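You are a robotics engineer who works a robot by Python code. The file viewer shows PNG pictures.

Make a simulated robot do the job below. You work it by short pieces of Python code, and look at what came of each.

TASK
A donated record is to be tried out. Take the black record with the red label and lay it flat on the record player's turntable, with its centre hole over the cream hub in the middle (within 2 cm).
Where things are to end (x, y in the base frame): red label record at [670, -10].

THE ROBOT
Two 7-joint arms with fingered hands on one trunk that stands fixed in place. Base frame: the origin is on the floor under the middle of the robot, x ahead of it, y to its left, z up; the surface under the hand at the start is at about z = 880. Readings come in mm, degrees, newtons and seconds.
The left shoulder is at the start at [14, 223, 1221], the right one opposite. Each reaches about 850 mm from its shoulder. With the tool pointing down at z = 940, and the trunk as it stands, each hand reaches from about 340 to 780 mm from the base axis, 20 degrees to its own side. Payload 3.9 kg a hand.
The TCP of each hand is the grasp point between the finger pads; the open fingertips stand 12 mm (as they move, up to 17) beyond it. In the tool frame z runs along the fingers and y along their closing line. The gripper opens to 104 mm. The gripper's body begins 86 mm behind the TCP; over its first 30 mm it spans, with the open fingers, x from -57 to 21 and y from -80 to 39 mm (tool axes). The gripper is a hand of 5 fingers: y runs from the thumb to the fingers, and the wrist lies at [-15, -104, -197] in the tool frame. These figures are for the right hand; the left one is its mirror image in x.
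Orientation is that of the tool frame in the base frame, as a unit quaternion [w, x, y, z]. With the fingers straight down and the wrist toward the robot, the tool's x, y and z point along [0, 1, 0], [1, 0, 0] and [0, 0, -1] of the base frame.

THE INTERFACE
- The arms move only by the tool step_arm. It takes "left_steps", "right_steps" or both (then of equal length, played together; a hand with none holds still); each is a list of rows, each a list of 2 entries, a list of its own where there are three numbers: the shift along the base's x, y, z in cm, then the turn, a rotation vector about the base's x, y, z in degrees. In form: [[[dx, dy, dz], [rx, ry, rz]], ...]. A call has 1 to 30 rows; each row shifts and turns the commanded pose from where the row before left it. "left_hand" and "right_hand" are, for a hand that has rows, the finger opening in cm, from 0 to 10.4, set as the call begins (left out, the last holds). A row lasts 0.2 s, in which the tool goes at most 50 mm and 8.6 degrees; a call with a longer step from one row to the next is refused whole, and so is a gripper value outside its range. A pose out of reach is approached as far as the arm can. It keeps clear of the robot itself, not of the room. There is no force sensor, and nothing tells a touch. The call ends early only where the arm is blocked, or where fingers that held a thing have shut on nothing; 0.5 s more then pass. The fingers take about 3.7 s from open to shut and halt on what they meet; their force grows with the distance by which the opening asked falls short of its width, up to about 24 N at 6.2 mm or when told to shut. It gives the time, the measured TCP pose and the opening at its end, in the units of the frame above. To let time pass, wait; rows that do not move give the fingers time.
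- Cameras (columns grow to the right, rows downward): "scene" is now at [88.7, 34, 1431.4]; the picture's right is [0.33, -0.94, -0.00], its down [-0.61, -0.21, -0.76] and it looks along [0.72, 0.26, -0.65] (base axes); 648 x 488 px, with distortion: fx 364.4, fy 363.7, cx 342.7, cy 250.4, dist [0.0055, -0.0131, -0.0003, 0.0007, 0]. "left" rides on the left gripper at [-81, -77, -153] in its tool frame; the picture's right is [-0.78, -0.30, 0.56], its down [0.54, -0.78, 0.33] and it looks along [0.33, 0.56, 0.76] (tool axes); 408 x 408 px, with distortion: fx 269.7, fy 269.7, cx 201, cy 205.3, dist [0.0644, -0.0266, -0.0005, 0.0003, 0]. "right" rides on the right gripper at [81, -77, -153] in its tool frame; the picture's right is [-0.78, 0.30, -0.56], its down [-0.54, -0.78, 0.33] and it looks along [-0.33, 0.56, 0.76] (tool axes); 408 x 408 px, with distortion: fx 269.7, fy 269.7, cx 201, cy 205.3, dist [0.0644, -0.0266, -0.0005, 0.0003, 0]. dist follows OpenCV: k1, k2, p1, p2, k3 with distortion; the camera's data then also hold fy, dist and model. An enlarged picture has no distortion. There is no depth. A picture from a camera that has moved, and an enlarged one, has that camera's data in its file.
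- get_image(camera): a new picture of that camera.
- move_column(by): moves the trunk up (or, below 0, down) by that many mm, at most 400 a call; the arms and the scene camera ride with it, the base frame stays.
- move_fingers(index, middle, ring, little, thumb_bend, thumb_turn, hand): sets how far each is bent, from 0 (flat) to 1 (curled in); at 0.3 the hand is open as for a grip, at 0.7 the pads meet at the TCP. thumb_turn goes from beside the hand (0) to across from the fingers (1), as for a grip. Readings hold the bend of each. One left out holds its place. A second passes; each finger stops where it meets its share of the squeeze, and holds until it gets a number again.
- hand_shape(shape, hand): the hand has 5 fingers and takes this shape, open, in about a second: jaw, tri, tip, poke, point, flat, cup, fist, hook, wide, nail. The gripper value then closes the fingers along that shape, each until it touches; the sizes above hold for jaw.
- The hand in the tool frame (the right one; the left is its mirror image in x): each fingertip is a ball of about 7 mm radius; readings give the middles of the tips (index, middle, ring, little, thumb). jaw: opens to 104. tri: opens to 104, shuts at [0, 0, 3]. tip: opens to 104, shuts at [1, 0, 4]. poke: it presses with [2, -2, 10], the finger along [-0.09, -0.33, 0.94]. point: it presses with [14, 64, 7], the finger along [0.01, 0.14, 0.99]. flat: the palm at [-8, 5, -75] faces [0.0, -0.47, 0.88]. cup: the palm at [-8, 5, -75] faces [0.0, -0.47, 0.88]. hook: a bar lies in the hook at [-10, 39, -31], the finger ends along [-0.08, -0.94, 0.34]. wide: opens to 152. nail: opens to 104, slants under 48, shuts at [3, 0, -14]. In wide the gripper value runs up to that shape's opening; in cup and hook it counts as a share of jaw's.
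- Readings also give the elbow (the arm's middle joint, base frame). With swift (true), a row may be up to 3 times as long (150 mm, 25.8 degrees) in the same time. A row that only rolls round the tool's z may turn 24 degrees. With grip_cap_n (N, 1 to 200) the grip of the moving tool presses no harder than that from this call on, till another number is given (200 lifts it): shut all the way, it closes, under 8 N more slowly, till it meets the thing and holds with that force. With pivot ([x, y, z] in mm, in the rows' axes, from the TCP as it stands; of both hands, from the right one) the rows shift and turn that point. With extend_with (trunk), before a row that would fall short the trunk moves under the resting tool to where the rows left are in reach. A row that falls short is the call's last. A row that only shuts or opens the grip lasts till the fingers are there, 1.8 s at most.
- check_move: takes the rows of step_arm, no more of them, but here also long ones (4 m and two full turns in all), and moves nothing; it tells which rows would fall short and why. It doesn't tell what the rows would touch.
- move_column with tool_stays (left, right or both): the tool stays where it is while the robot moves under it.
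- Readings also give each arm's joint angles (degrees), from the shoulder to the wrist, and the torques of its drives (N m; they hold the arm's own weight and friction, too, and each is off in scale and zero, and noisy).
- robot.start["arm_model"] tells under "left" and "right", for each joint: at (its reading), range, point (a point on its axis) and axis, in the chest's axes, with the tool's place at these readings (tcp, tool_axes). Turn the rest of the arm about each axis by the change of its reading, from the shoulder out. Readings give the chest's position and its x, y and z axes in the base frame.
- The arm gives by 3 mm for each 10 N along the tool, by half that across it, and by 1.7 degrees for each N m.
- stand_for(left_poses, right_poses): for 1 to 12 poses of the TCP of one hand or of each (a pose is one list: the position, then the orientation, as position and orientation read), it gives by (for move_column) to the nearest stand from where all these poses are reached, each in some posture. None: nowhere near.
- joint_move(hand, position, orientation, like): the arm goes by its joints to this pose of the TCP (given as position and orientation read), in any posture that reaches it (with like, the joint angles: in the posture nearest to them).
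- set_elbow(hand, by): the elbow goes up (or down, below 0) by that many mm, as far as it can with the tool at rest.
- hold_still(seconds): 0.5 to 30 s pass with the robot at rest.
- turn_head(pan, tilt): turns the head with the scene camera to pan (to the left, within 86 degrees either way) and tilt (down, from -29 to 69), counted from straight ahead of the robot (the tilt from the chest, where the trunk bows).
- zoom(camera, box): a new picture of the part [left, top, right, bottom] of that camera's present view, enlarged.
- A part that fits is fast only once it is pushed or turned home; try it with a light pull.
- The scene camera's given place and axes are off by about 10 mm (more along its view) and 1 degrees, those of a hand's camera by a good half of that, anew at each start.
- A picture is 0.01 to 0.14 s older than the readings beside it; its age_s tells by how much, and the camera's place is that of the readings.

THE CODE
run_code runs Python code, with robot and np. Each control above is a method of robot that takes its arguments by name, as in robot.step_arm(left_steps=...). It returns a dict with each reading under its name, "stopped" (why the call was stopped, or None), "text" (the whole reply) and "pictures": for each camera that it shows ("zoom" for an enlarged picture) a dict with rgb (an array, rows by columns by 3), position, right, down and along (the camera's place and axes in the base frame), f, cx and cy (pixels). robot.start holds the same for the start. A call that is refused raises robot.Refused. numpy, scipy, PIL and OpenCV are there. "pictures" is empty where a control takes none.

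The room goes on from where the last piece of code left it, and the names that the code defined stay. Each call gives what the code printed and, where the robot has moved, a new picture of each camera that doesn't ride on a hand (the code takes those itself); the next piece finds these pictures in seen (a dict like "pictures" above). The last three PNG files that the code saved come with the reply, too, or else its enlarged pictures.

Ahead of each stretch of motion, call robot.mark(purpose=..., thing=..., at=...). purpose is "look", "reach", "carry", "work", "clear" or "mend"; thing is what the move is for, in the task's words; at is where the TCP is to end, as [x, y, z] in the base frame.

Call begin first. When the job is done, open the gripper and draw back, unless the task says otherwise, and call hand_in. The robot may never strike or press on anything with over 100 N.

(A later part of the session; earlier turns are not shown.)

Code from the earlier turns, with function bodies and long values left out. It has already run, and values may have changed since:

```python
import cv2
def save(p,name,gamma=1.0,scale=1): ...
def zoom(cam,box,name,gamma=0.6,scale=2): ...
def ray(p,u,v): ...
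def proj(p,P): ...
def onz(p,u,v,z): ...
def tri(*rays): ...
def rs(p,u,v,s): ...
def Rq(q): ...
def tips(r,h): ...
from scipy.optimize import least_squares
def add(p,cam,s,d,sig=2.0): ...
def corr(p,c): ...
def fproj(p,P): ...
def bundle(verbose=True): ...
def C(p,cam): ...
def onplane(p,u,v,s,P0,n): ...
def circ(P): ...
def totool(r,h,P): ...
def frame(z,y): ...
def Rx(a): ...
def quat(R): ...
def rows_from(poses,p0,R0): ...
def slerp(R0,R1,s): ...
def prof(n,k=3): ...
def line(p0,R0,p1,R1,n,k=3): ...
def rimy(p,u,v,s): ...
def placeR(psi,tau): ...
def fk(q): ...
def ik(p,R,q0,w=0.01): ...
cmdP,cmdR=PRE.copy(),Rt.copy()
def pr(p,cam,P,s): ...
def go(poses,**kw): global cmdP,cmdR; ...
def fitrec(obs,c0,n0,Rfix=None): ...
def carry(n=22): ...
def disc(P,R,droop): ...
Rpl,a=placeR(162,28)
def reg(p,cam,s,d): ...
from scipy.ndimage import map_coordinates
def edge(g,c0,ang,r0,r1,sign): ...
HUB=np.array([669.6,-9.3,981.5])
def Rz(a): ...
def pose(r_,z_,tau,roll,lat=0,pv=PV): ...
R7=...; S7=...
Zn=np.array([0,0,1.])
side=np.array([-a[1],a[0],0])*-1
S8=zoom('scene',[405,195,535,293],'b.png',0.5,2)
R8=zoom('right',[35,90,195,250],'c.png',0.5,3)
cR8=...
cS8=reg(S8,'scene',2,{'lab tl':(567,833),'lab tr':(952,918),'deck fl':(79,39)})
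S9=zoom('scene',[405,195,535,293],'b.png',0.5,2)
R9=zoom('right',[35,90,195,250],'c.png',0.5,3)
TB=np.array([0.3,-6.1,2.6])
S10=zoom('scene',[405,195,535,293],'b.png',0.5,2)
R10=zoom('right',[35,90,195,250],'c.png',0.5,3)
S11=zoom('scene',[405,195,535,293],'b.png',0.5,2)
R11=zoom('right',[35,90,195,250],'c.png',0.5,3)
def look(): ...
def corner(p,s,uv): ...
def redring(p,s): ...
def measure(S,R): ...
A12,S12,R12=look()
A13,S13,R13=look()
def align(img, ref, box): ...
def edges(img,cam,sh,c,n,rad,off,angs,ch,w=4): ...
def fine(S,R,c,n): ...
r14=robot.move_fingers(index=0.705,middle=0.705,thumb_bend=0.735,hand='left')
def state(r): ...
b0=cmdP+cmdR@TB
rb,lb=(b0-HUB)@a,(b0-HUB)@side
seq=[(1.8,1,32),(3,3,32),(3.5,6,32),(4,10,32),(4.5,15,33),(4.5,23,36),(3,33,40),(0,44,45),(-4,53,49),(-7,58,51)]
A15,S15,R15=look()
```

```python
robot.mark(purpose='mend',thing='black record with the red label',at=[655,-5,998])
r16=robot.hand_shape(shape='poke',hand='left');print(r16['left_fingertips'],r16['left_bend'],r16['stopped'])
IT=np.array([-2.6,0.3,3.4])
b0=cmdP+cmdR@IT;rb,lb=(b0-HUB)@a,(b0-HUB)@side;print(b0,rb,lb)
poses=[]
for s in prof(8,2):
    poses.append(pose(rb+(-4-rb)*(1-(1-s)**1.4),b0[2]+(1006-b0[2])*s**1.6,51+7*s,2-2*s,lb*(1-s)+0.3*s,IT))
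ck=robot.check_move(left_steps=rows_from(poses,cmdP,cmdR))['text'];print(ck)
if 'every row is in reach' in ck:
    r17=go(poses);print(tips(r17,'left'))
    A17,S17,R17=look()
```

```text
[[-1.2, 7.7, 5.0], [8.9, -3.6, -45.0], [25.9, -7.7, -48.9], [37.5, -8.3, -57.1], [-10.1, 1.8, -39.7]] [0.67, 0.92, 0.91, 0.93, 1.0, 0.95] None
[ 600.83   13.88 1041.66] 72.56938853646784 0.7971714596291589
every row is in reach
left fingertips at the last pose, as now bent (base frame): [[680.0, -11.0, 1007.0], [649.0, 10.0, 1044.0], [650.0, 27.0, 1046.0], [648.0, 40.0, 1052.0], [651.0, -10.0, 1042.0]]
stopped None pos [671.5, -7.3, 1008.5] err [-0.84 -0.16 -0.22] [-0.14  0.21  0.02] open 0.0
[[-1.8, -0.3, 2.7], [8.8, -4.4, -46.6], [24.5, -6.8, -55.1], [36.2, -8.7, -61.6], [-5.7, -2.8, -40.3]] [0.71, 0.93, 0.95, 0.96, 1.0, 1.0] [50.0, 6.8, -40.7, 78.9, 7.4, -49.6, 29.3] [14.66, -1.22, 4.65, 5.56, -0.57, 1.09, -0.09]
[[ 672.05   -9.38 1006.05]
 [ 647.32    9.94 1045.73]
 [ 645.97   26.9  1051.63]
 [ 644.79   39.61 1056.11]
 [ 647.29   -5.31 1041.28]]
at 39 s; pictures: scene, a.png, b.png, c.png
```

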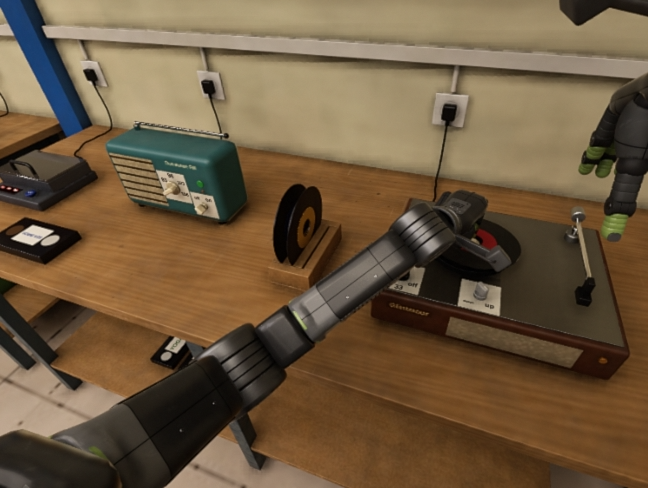

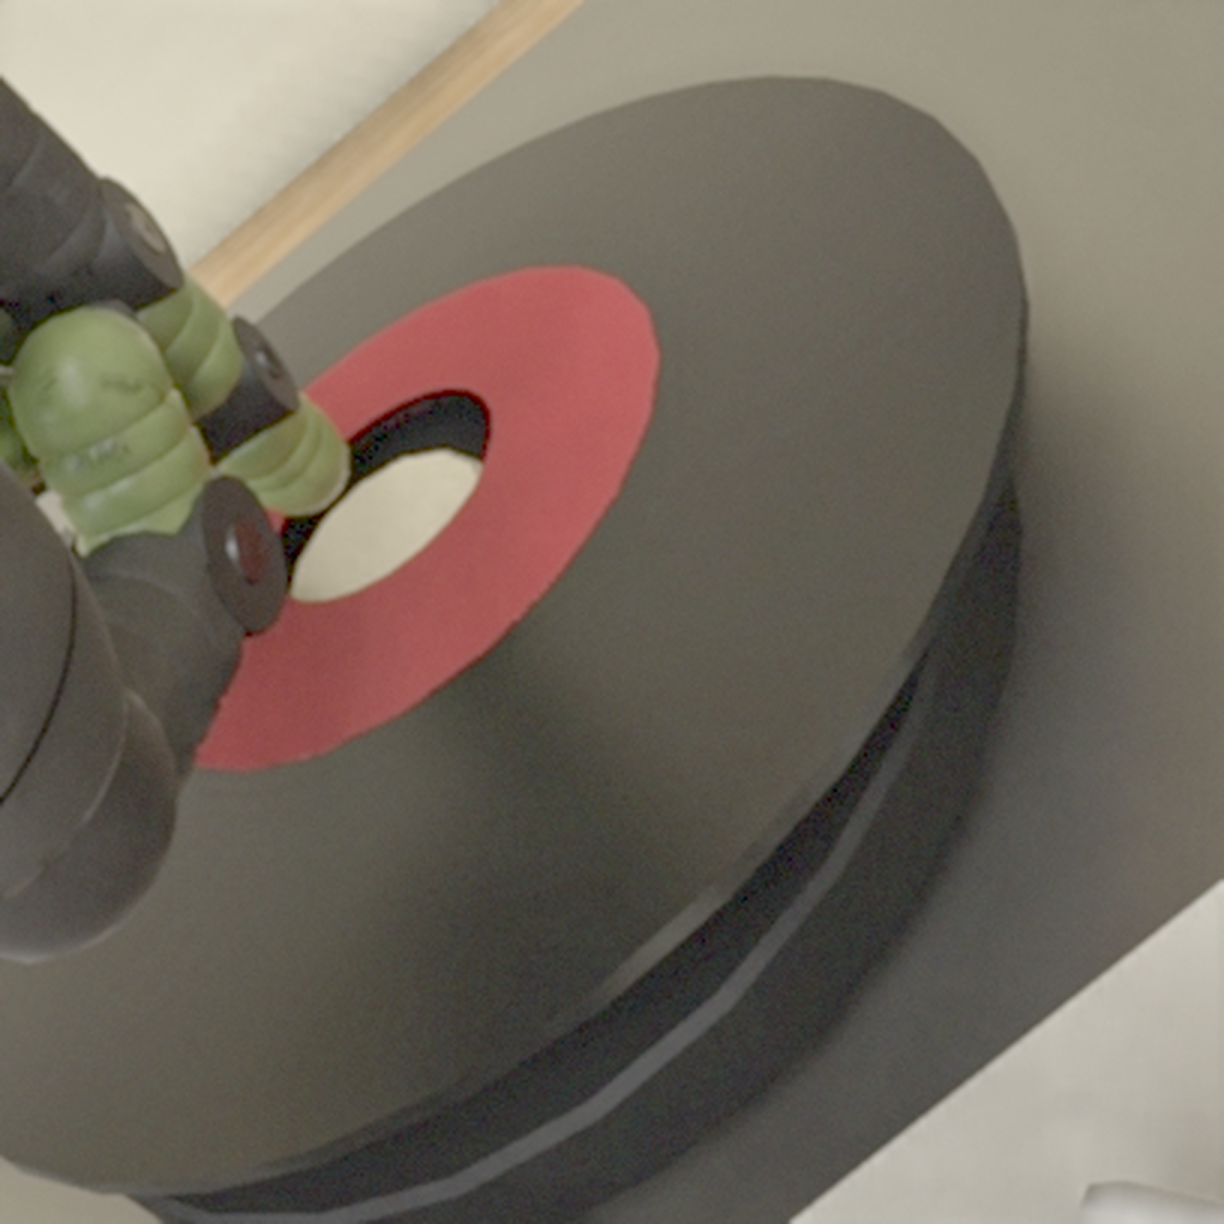

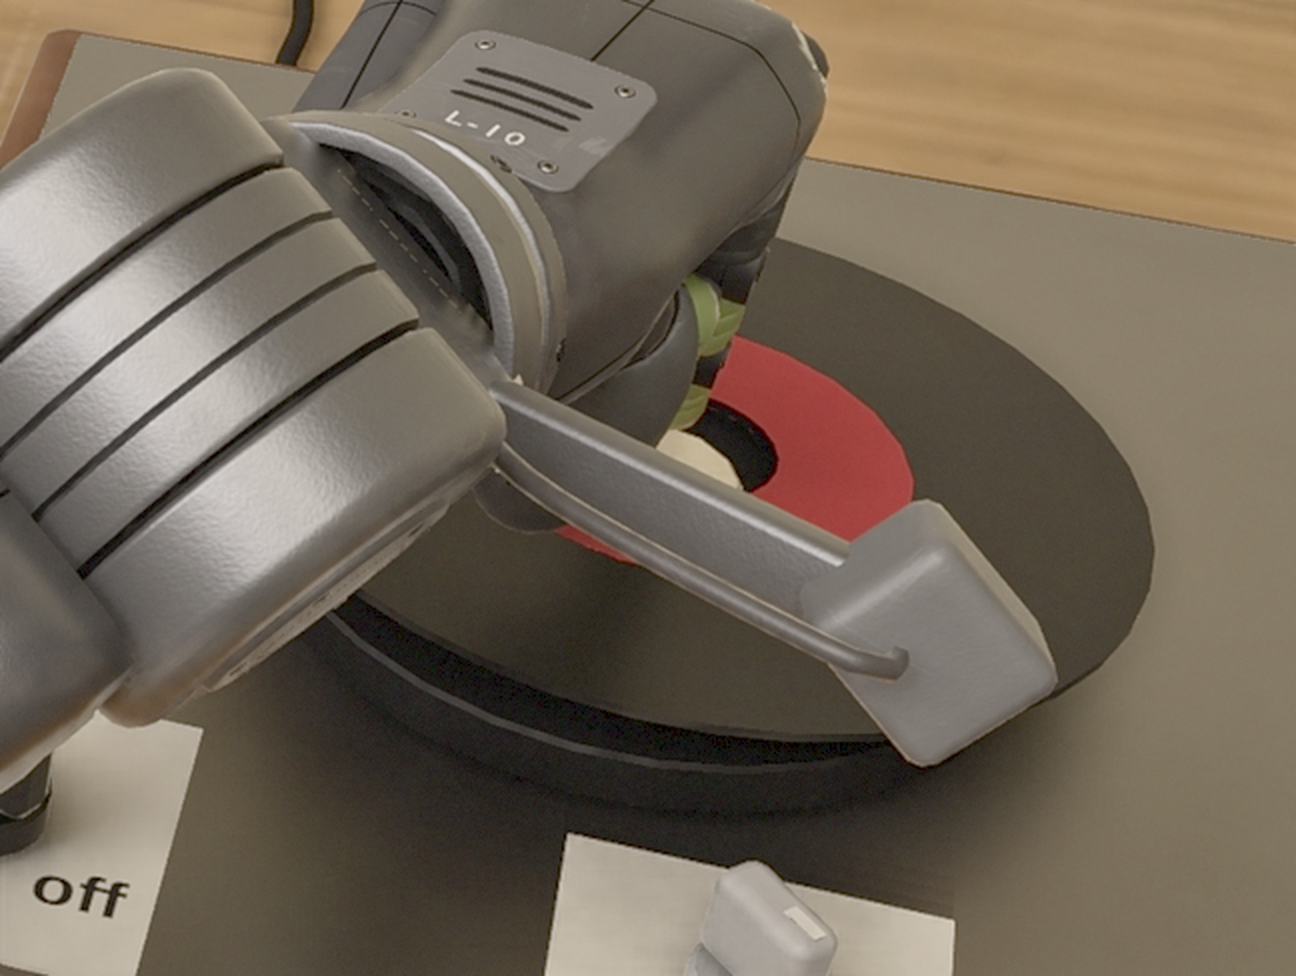

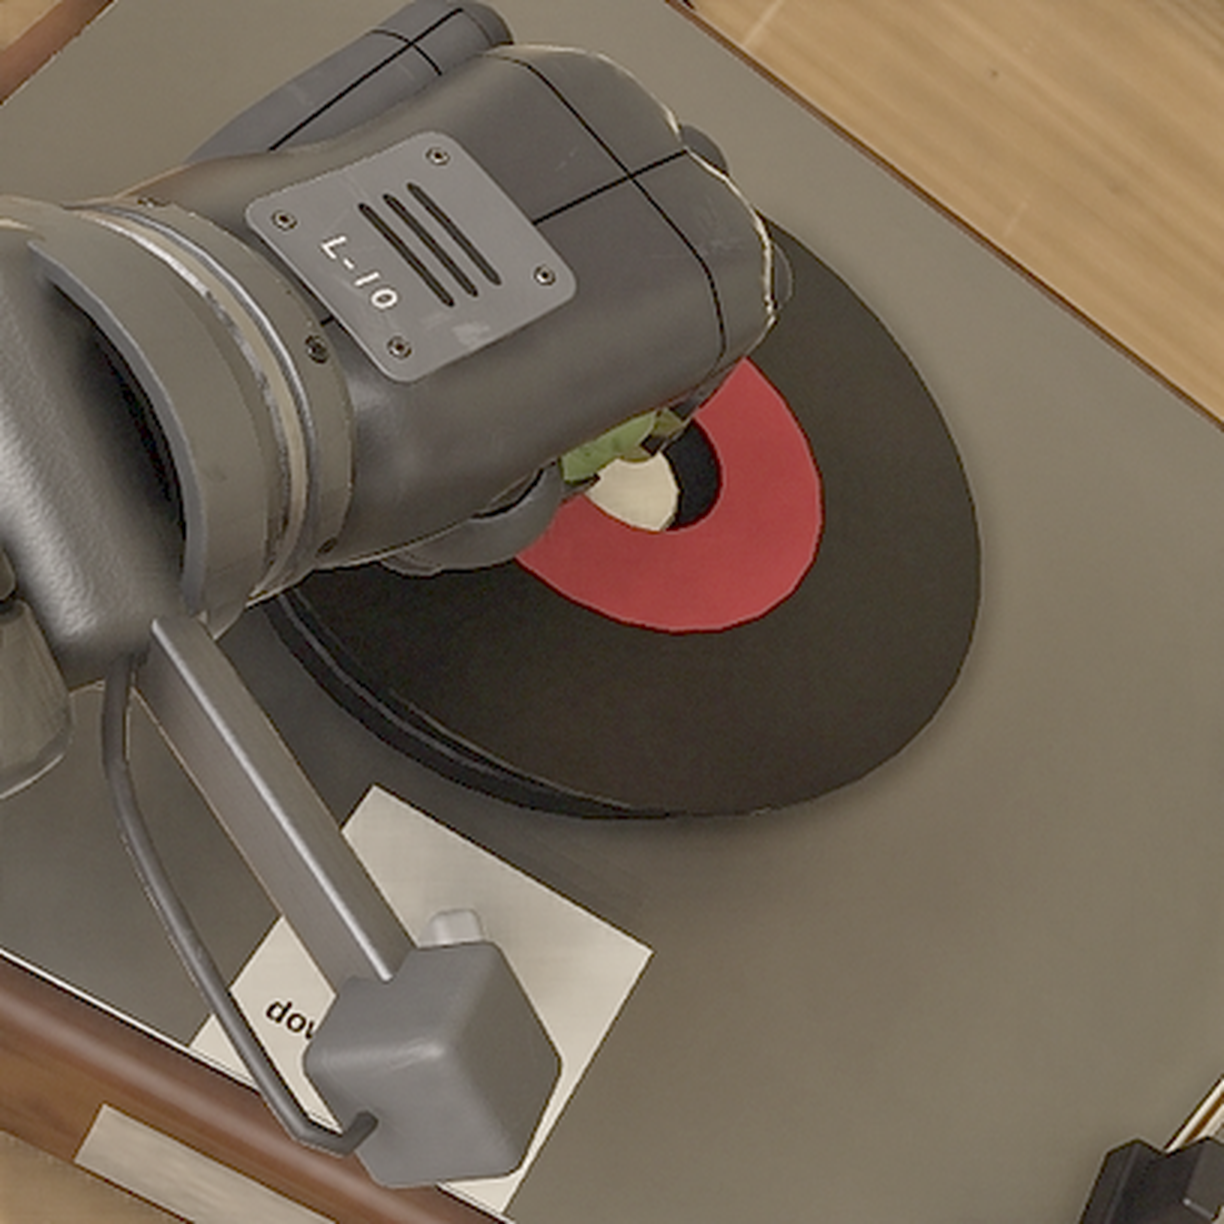

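```python
def circR(P,R,c0):
    return least_squares(lambda x:np.linalg.norm(P[:,:2]-x,axis=1)-R,c0).x
nn=np.array([0,0,1.])-np.tan(np.radians(4.3))*a;nn/=np.linalg.norm(nn)
cA17=C(A17,'left');cR15=cR8
for nm,cam,s,hub_,hole_ in(('hand',cA17,3,[(303,550),(330,512),(365,481),(405,457),(443,447),(470,454)],[(452,390),(480,399),(490,425),(480,480),(440,535),(390,578),(330,602),(298,598),(370,427),(410,401)]),
  ('right',cR15,3,[(580,414),(608,416),(640,429),(665,452),(678,480),(677,508)],[(556,432),(578,394),(620,382),(675,399),(710,438),(720,480),(703,516),(668,531),(620,521),(575,485)])):
    h=circR(np.array([onplane(cam,u,v,s,[0,0,987.2],Zn) for u,v in hub_]),17.1,HUB[:2])
    o=circR(np.array([onplane(cam,u,v,s,np.r_[h,987.5+2.7],nn) for u,v in hole_]),18.9,HUB[:2])
    print(nm,h,o,'offset',(o-h)@a[:2],(o-h)@side[:2])
o,d=rs(cA17,300,467,3);print('finger ray',[ (o+d*t).round(1) for t in(180,185,190)],np.linalg.norm(tips(r17,'left')[0]-o))
```

```text
hand [668.59 -10.71] [676.75 -14.19] offset -8.839027427755012 -0.7874292544075696
right [669.35  -9.44] [679.14 -12.56] offset -10.271669036965156 0.05844044671558194
finger ray [array([ 667.6,  -10.9, 1005.5]), array([ 671.9,  -10. , 1003.1]), array([ 676.2,   -9.1, 1000.7])] 183.82251137629436
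at 39 s; pictures: none, as the robot has not moved
```

```python
p=cmdP.copy()
seq=[(0,3),(0,7),(0.3,9.8),(1.5,10.7),(3.5,10.7),(5.5,10.7),(7.5,10.7),(9.5,10.7),(11.2,10.7),(12.6,10.7),(13.7,10.7),(14.5,10.7),(15,10.7)]
r18=go([(p+a*dr-side*1.1*min(1,dz/7)-[0,0,dz],cmdR) for dr,dz in seq]);print(tips(r18,'left')[0])
A18,S18,R18=look()
```

```text
stopped None pos [659.3, -4.1, 997.2] err [ 1.56 -0.55 -0.82] [-0.12  0.18 -0.07] open 0.0
[[-1.8, -0.3, 2.7], [8.8, -4.4, -46.6], [24.5, -6.8, -55.1], [36.2, -8.7, -61.6], [-5.7, -2.8, -40.3]] [0.71, 0.93, 0.95, 0.96, 1.0, 1.0] [47.2, 7.9, -40.7, 82.4, 6.0, -50.2, 29.9] [13.08, -1.15, 4.79, 5.9, -0.76, 0.92, -0.05]
[659.85  -6.18 994.75]
at 42 s; pictures: scene, a.png, b.png, c.png
```

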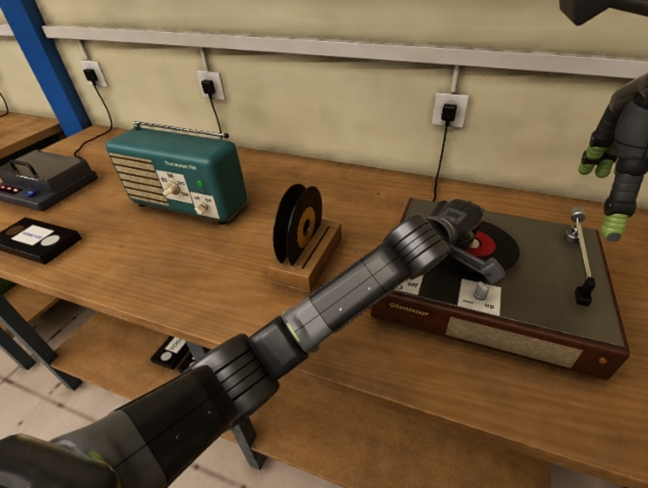

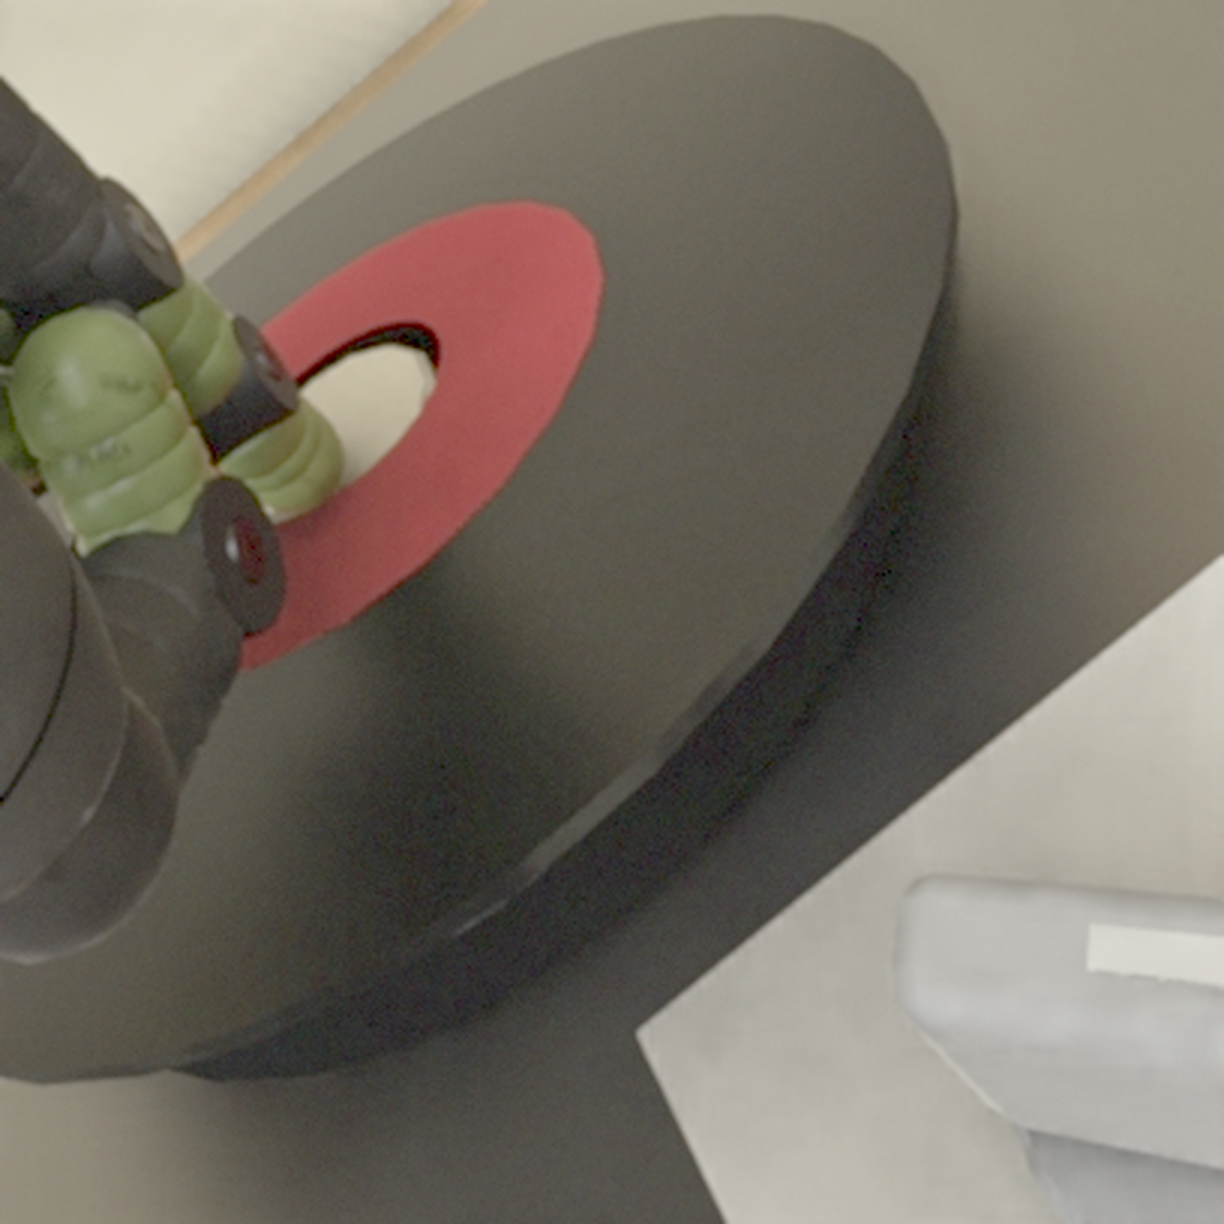

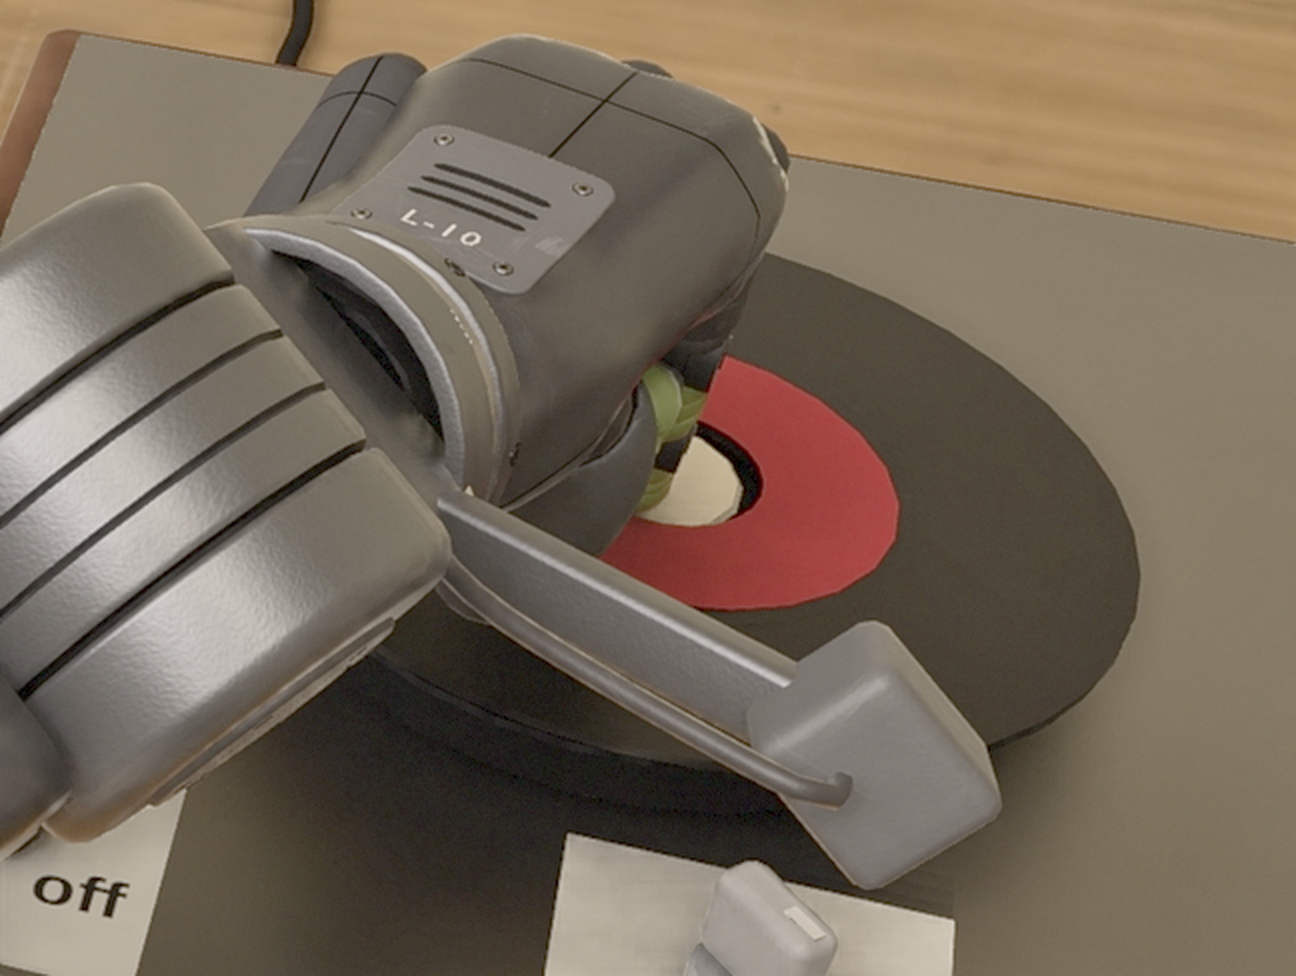

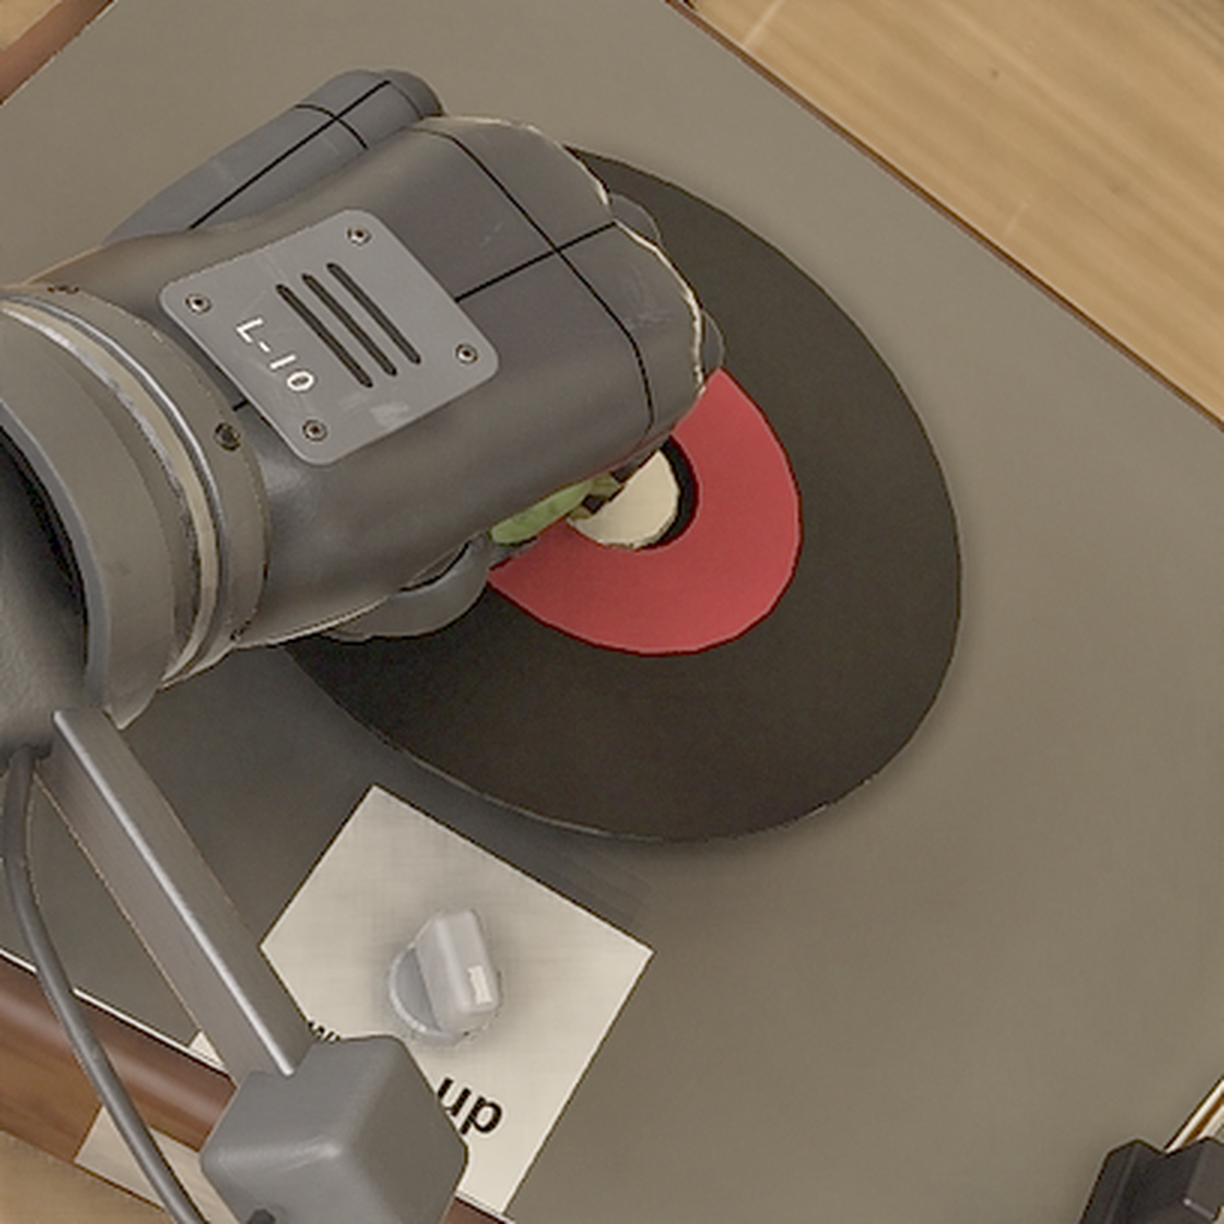

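```python
nn=np.array([0,0,1.])-np.tan(np.radians(3.9))*a;nn/=np.linalg.norm(nn)
cA18=C(A18,'left')
for nm,cam,s,hub_,hole_ in(('hand',cA18,3,[(305,388),(320,376),(352,353),(390,342),(420,349),(430,372),(421,403)],[(400,322),(428,328),(440,355),(430,402),(405,440),(365,474),(340,350),(310,372)]),
  ('right',cR8,3,[(580,414),(608,416),(640,429),(665,452),(678,480),(677,508)],[(676,441),(692,467),(699,498),(682,534),(645,549),(600,540)]),
  ('scene',cS8,2,[(565,448),(586,430),(622,421),(659,424),(695,436),(723,456),(741,483)],[(703,423),(735,441),(757,468),(762,492),(740,517),(700,526),(660,522)])):
    h=circR(np.array([onplane(cam,u,v,s,[0,0,987.2],Zn) for u,v in hub_]),17.0,HUB[:2])
    o=circR(np.array([onplane(cam,u,v,s,np.r_[h,987.5+2.2],nn) for u,v in hole_]),18.9,HUB[:2])
    print(nm,h,o,'offset',(o-h)@a[:2],(o-h)@side[:2])
```

```text
hand [671.96 -11.32] [670.02 -13.04] offset 1.3115742865057858 -2.232602843274267
right [669.48  -9.46] [671.31 -10.52] offset -2.0742050890776222 -0.43955811525756855
scene [670.56  -9.63] [671.25 -11.21] offset -1.1447315718185553 -1.2899831876733492
at 42 s; pictures: none, as the robot has not moved
```

```python
p=cmdP.copy()
r19=go([(p+(a*2.8+side*1.3)*s,cmdR) for s in prof(3,1)]);print(tips(r19,'left')[0])
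A19,S19,R19=look()
```

```text
stopped None pos [656.2, -0.8, 997.0] err [ 0.72  0.65 -1.02] [-0.12  0.18 -0.07] open 0.0
[[-1.8, -0.3, 2.7], [8.8, -4.4, -46.6], [24.5, -6.8, -55.1], [36.2, -8.7, -61.6], [-5.7, -2.8, -40.3]] [0.71, 0.93, 0.95, 0.96, 1.0, 1.0] [46.7, 8.3, -40.6, 83.3, 6.1, -50.4, 29.9] [13.21, -1.09, 4.62, 5.83, -0.7, 0.9, -0.01]
[656.75  -2.88 994.55]
at 43 s; pictures: scene, a.png, b.png, c.png
```

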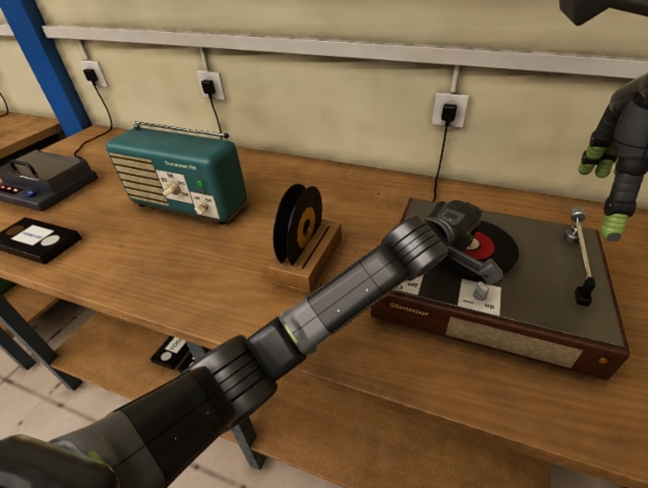

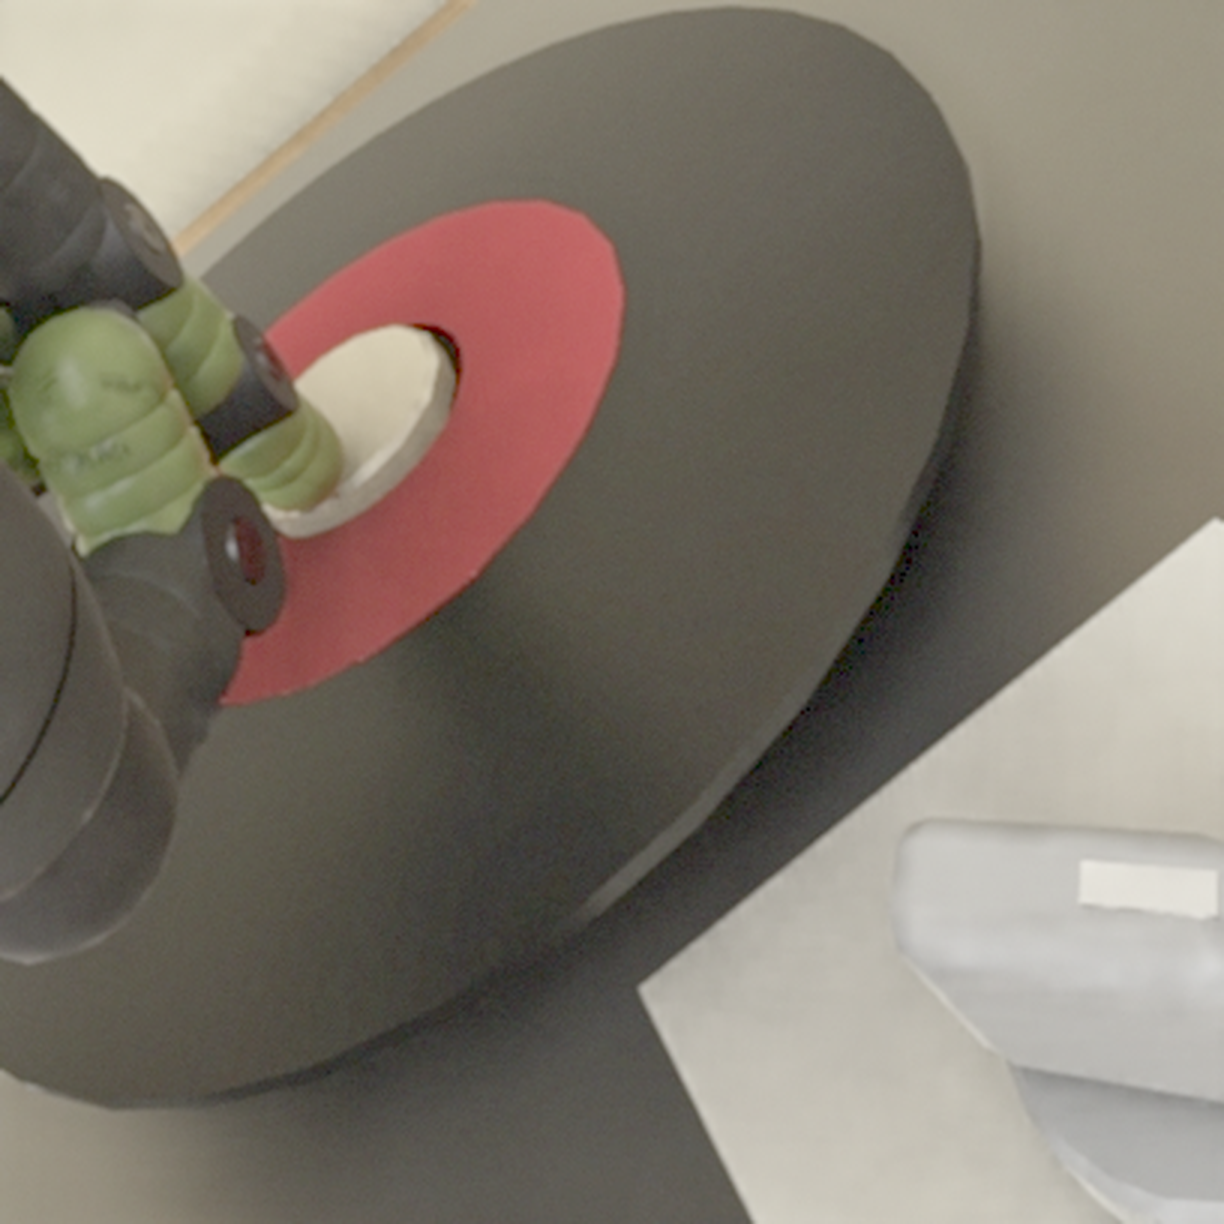

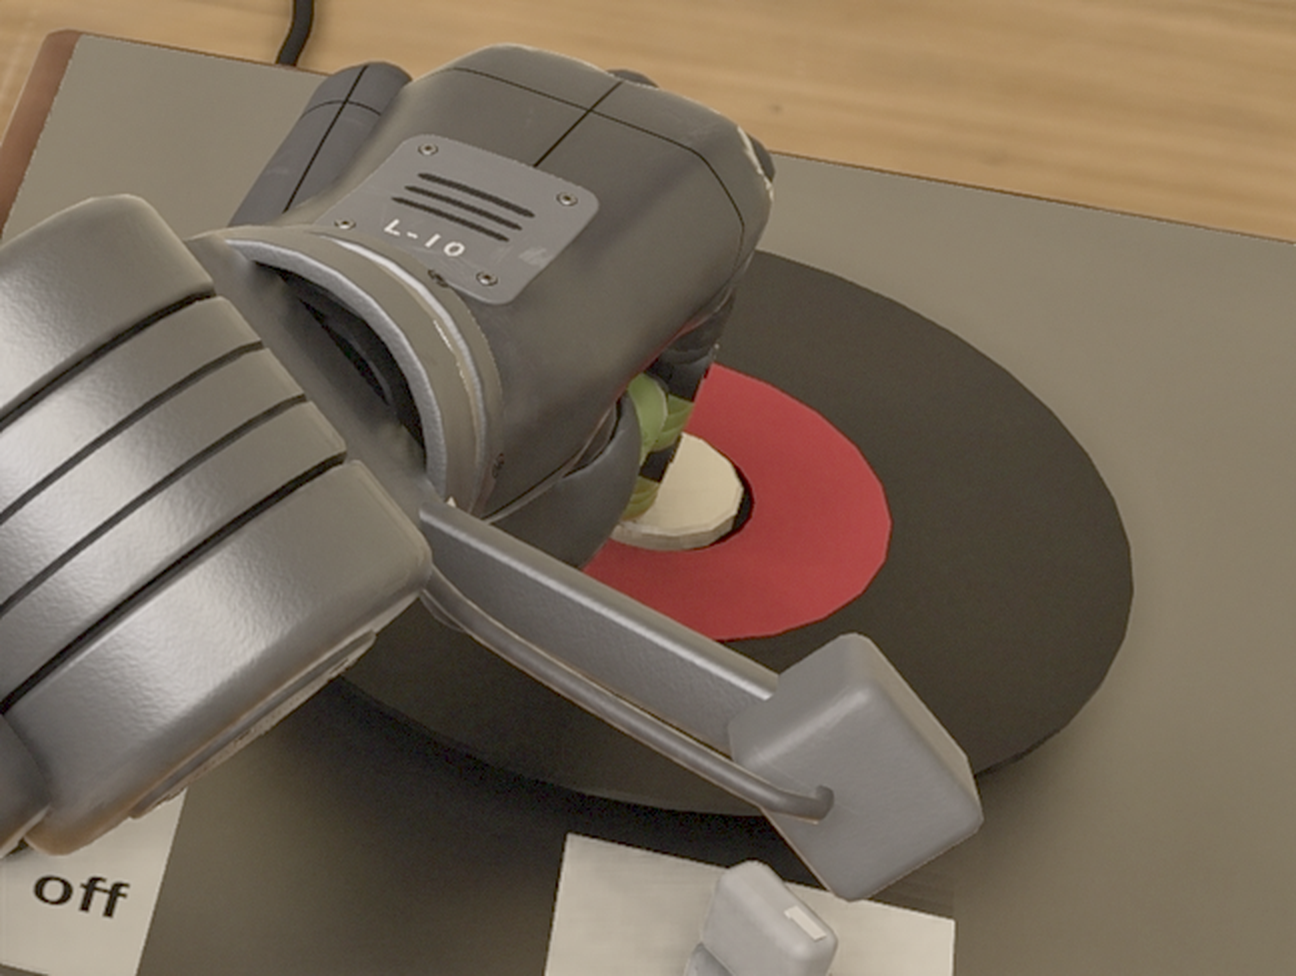

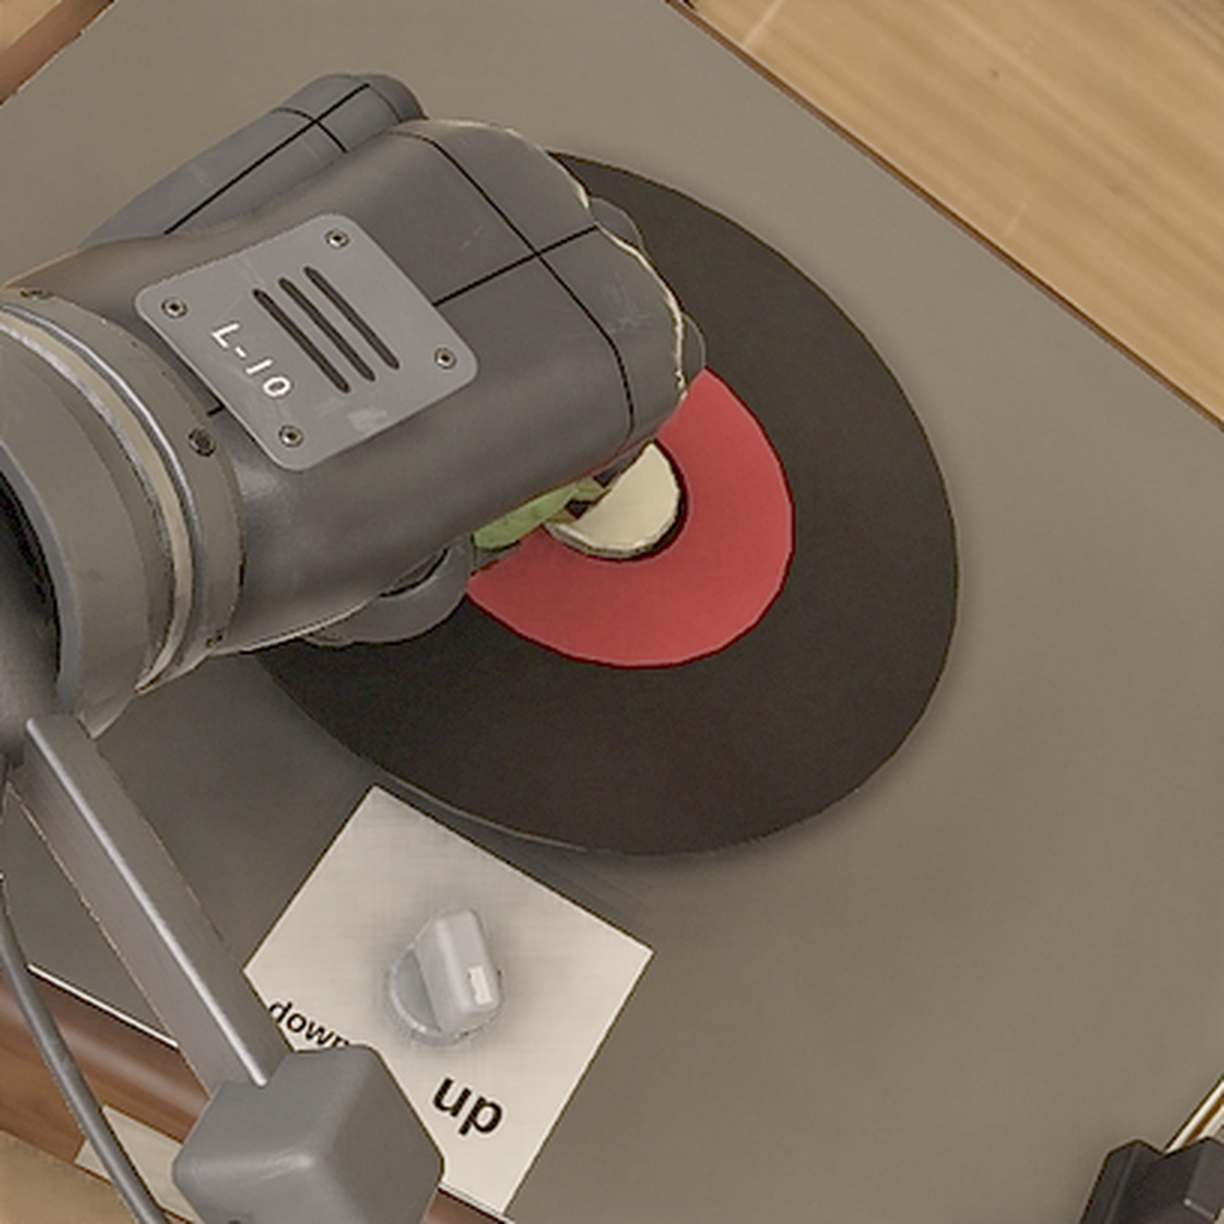

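```python
E=np.array([510,175,1130.]);p0=cmdP.copy();M=p0+[-15,10,120]
robot.mark(purpose='clear',thing='black record with the red label',at=[510,175,1130])
Re=placeR(180,55)[0]
poses=[((1-s)**2*p0+2*s*(1-s)*M+s*s*E,slerp(cmdR,Re,s*s)) for s in prof(12,3)]
ck=robot.check_move(left_steps=rows_from(poses,cmdP,cmdR))['text'];print(ck)
if 'every row is in reach' in ck:
    r20=go(poses)
    r21=robot.hand_shape(shape='jaw',hand='left');print(r21['left_opening'],r21['left_bend'])
    S20=zoom('scene',[405,195,535,293],'b.png',0.5,2);R20=zoom('right',[35,90,195,250],'c.png',0.5,3)
    zoom('scene',[240,150,648,400],'a.png',0.6,2)
    fine(S20,R20,[670,-10,984],[0.001,0,1])
```

```text
every row is in reach
left fingertips at the last pose, as now bent (base frame): [[512.0, 173.0, 1127.0], [480.0, 184.0, 1165.0], [473.0, 200.0, 1170.0], [467.0, 212.0, 1175.0], [484.0, 169.0, 1161.0]]
stopped None pos [508.5, 177.1, 1128.2] err [-1.5  2.1 -1.8] [-0.1   0.03  0.05] open 0.0
[[-2.2, 0.9, 3.3], [8.8, -4.4, -46.6], [24.5, -6.8, -55.1], [36.2, -8.7, -61.6], [-5.7, -2.8, -40.3]] [0.71, 0.93, 0.95, 0.96, 1.0, 1.0] [41.7, 30.4, -27.8, 131.3, 8.2, -89.6, 39.6] [10.69, 3.01, 5.12, 2.41, -0.97, 1.07, -0.08]
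93.2 [0.33, 0.35, 0.34, 0.41, 0.34, 0.98]
[669.58  -8.91 984.06] off 0.1 0.4 tilt 0.41 0.54 lowest over platter edge 981.68 over hub edge 982.36 mad 0.23
at 48 s; pictures: scene, b.png, c.png, a.png
```

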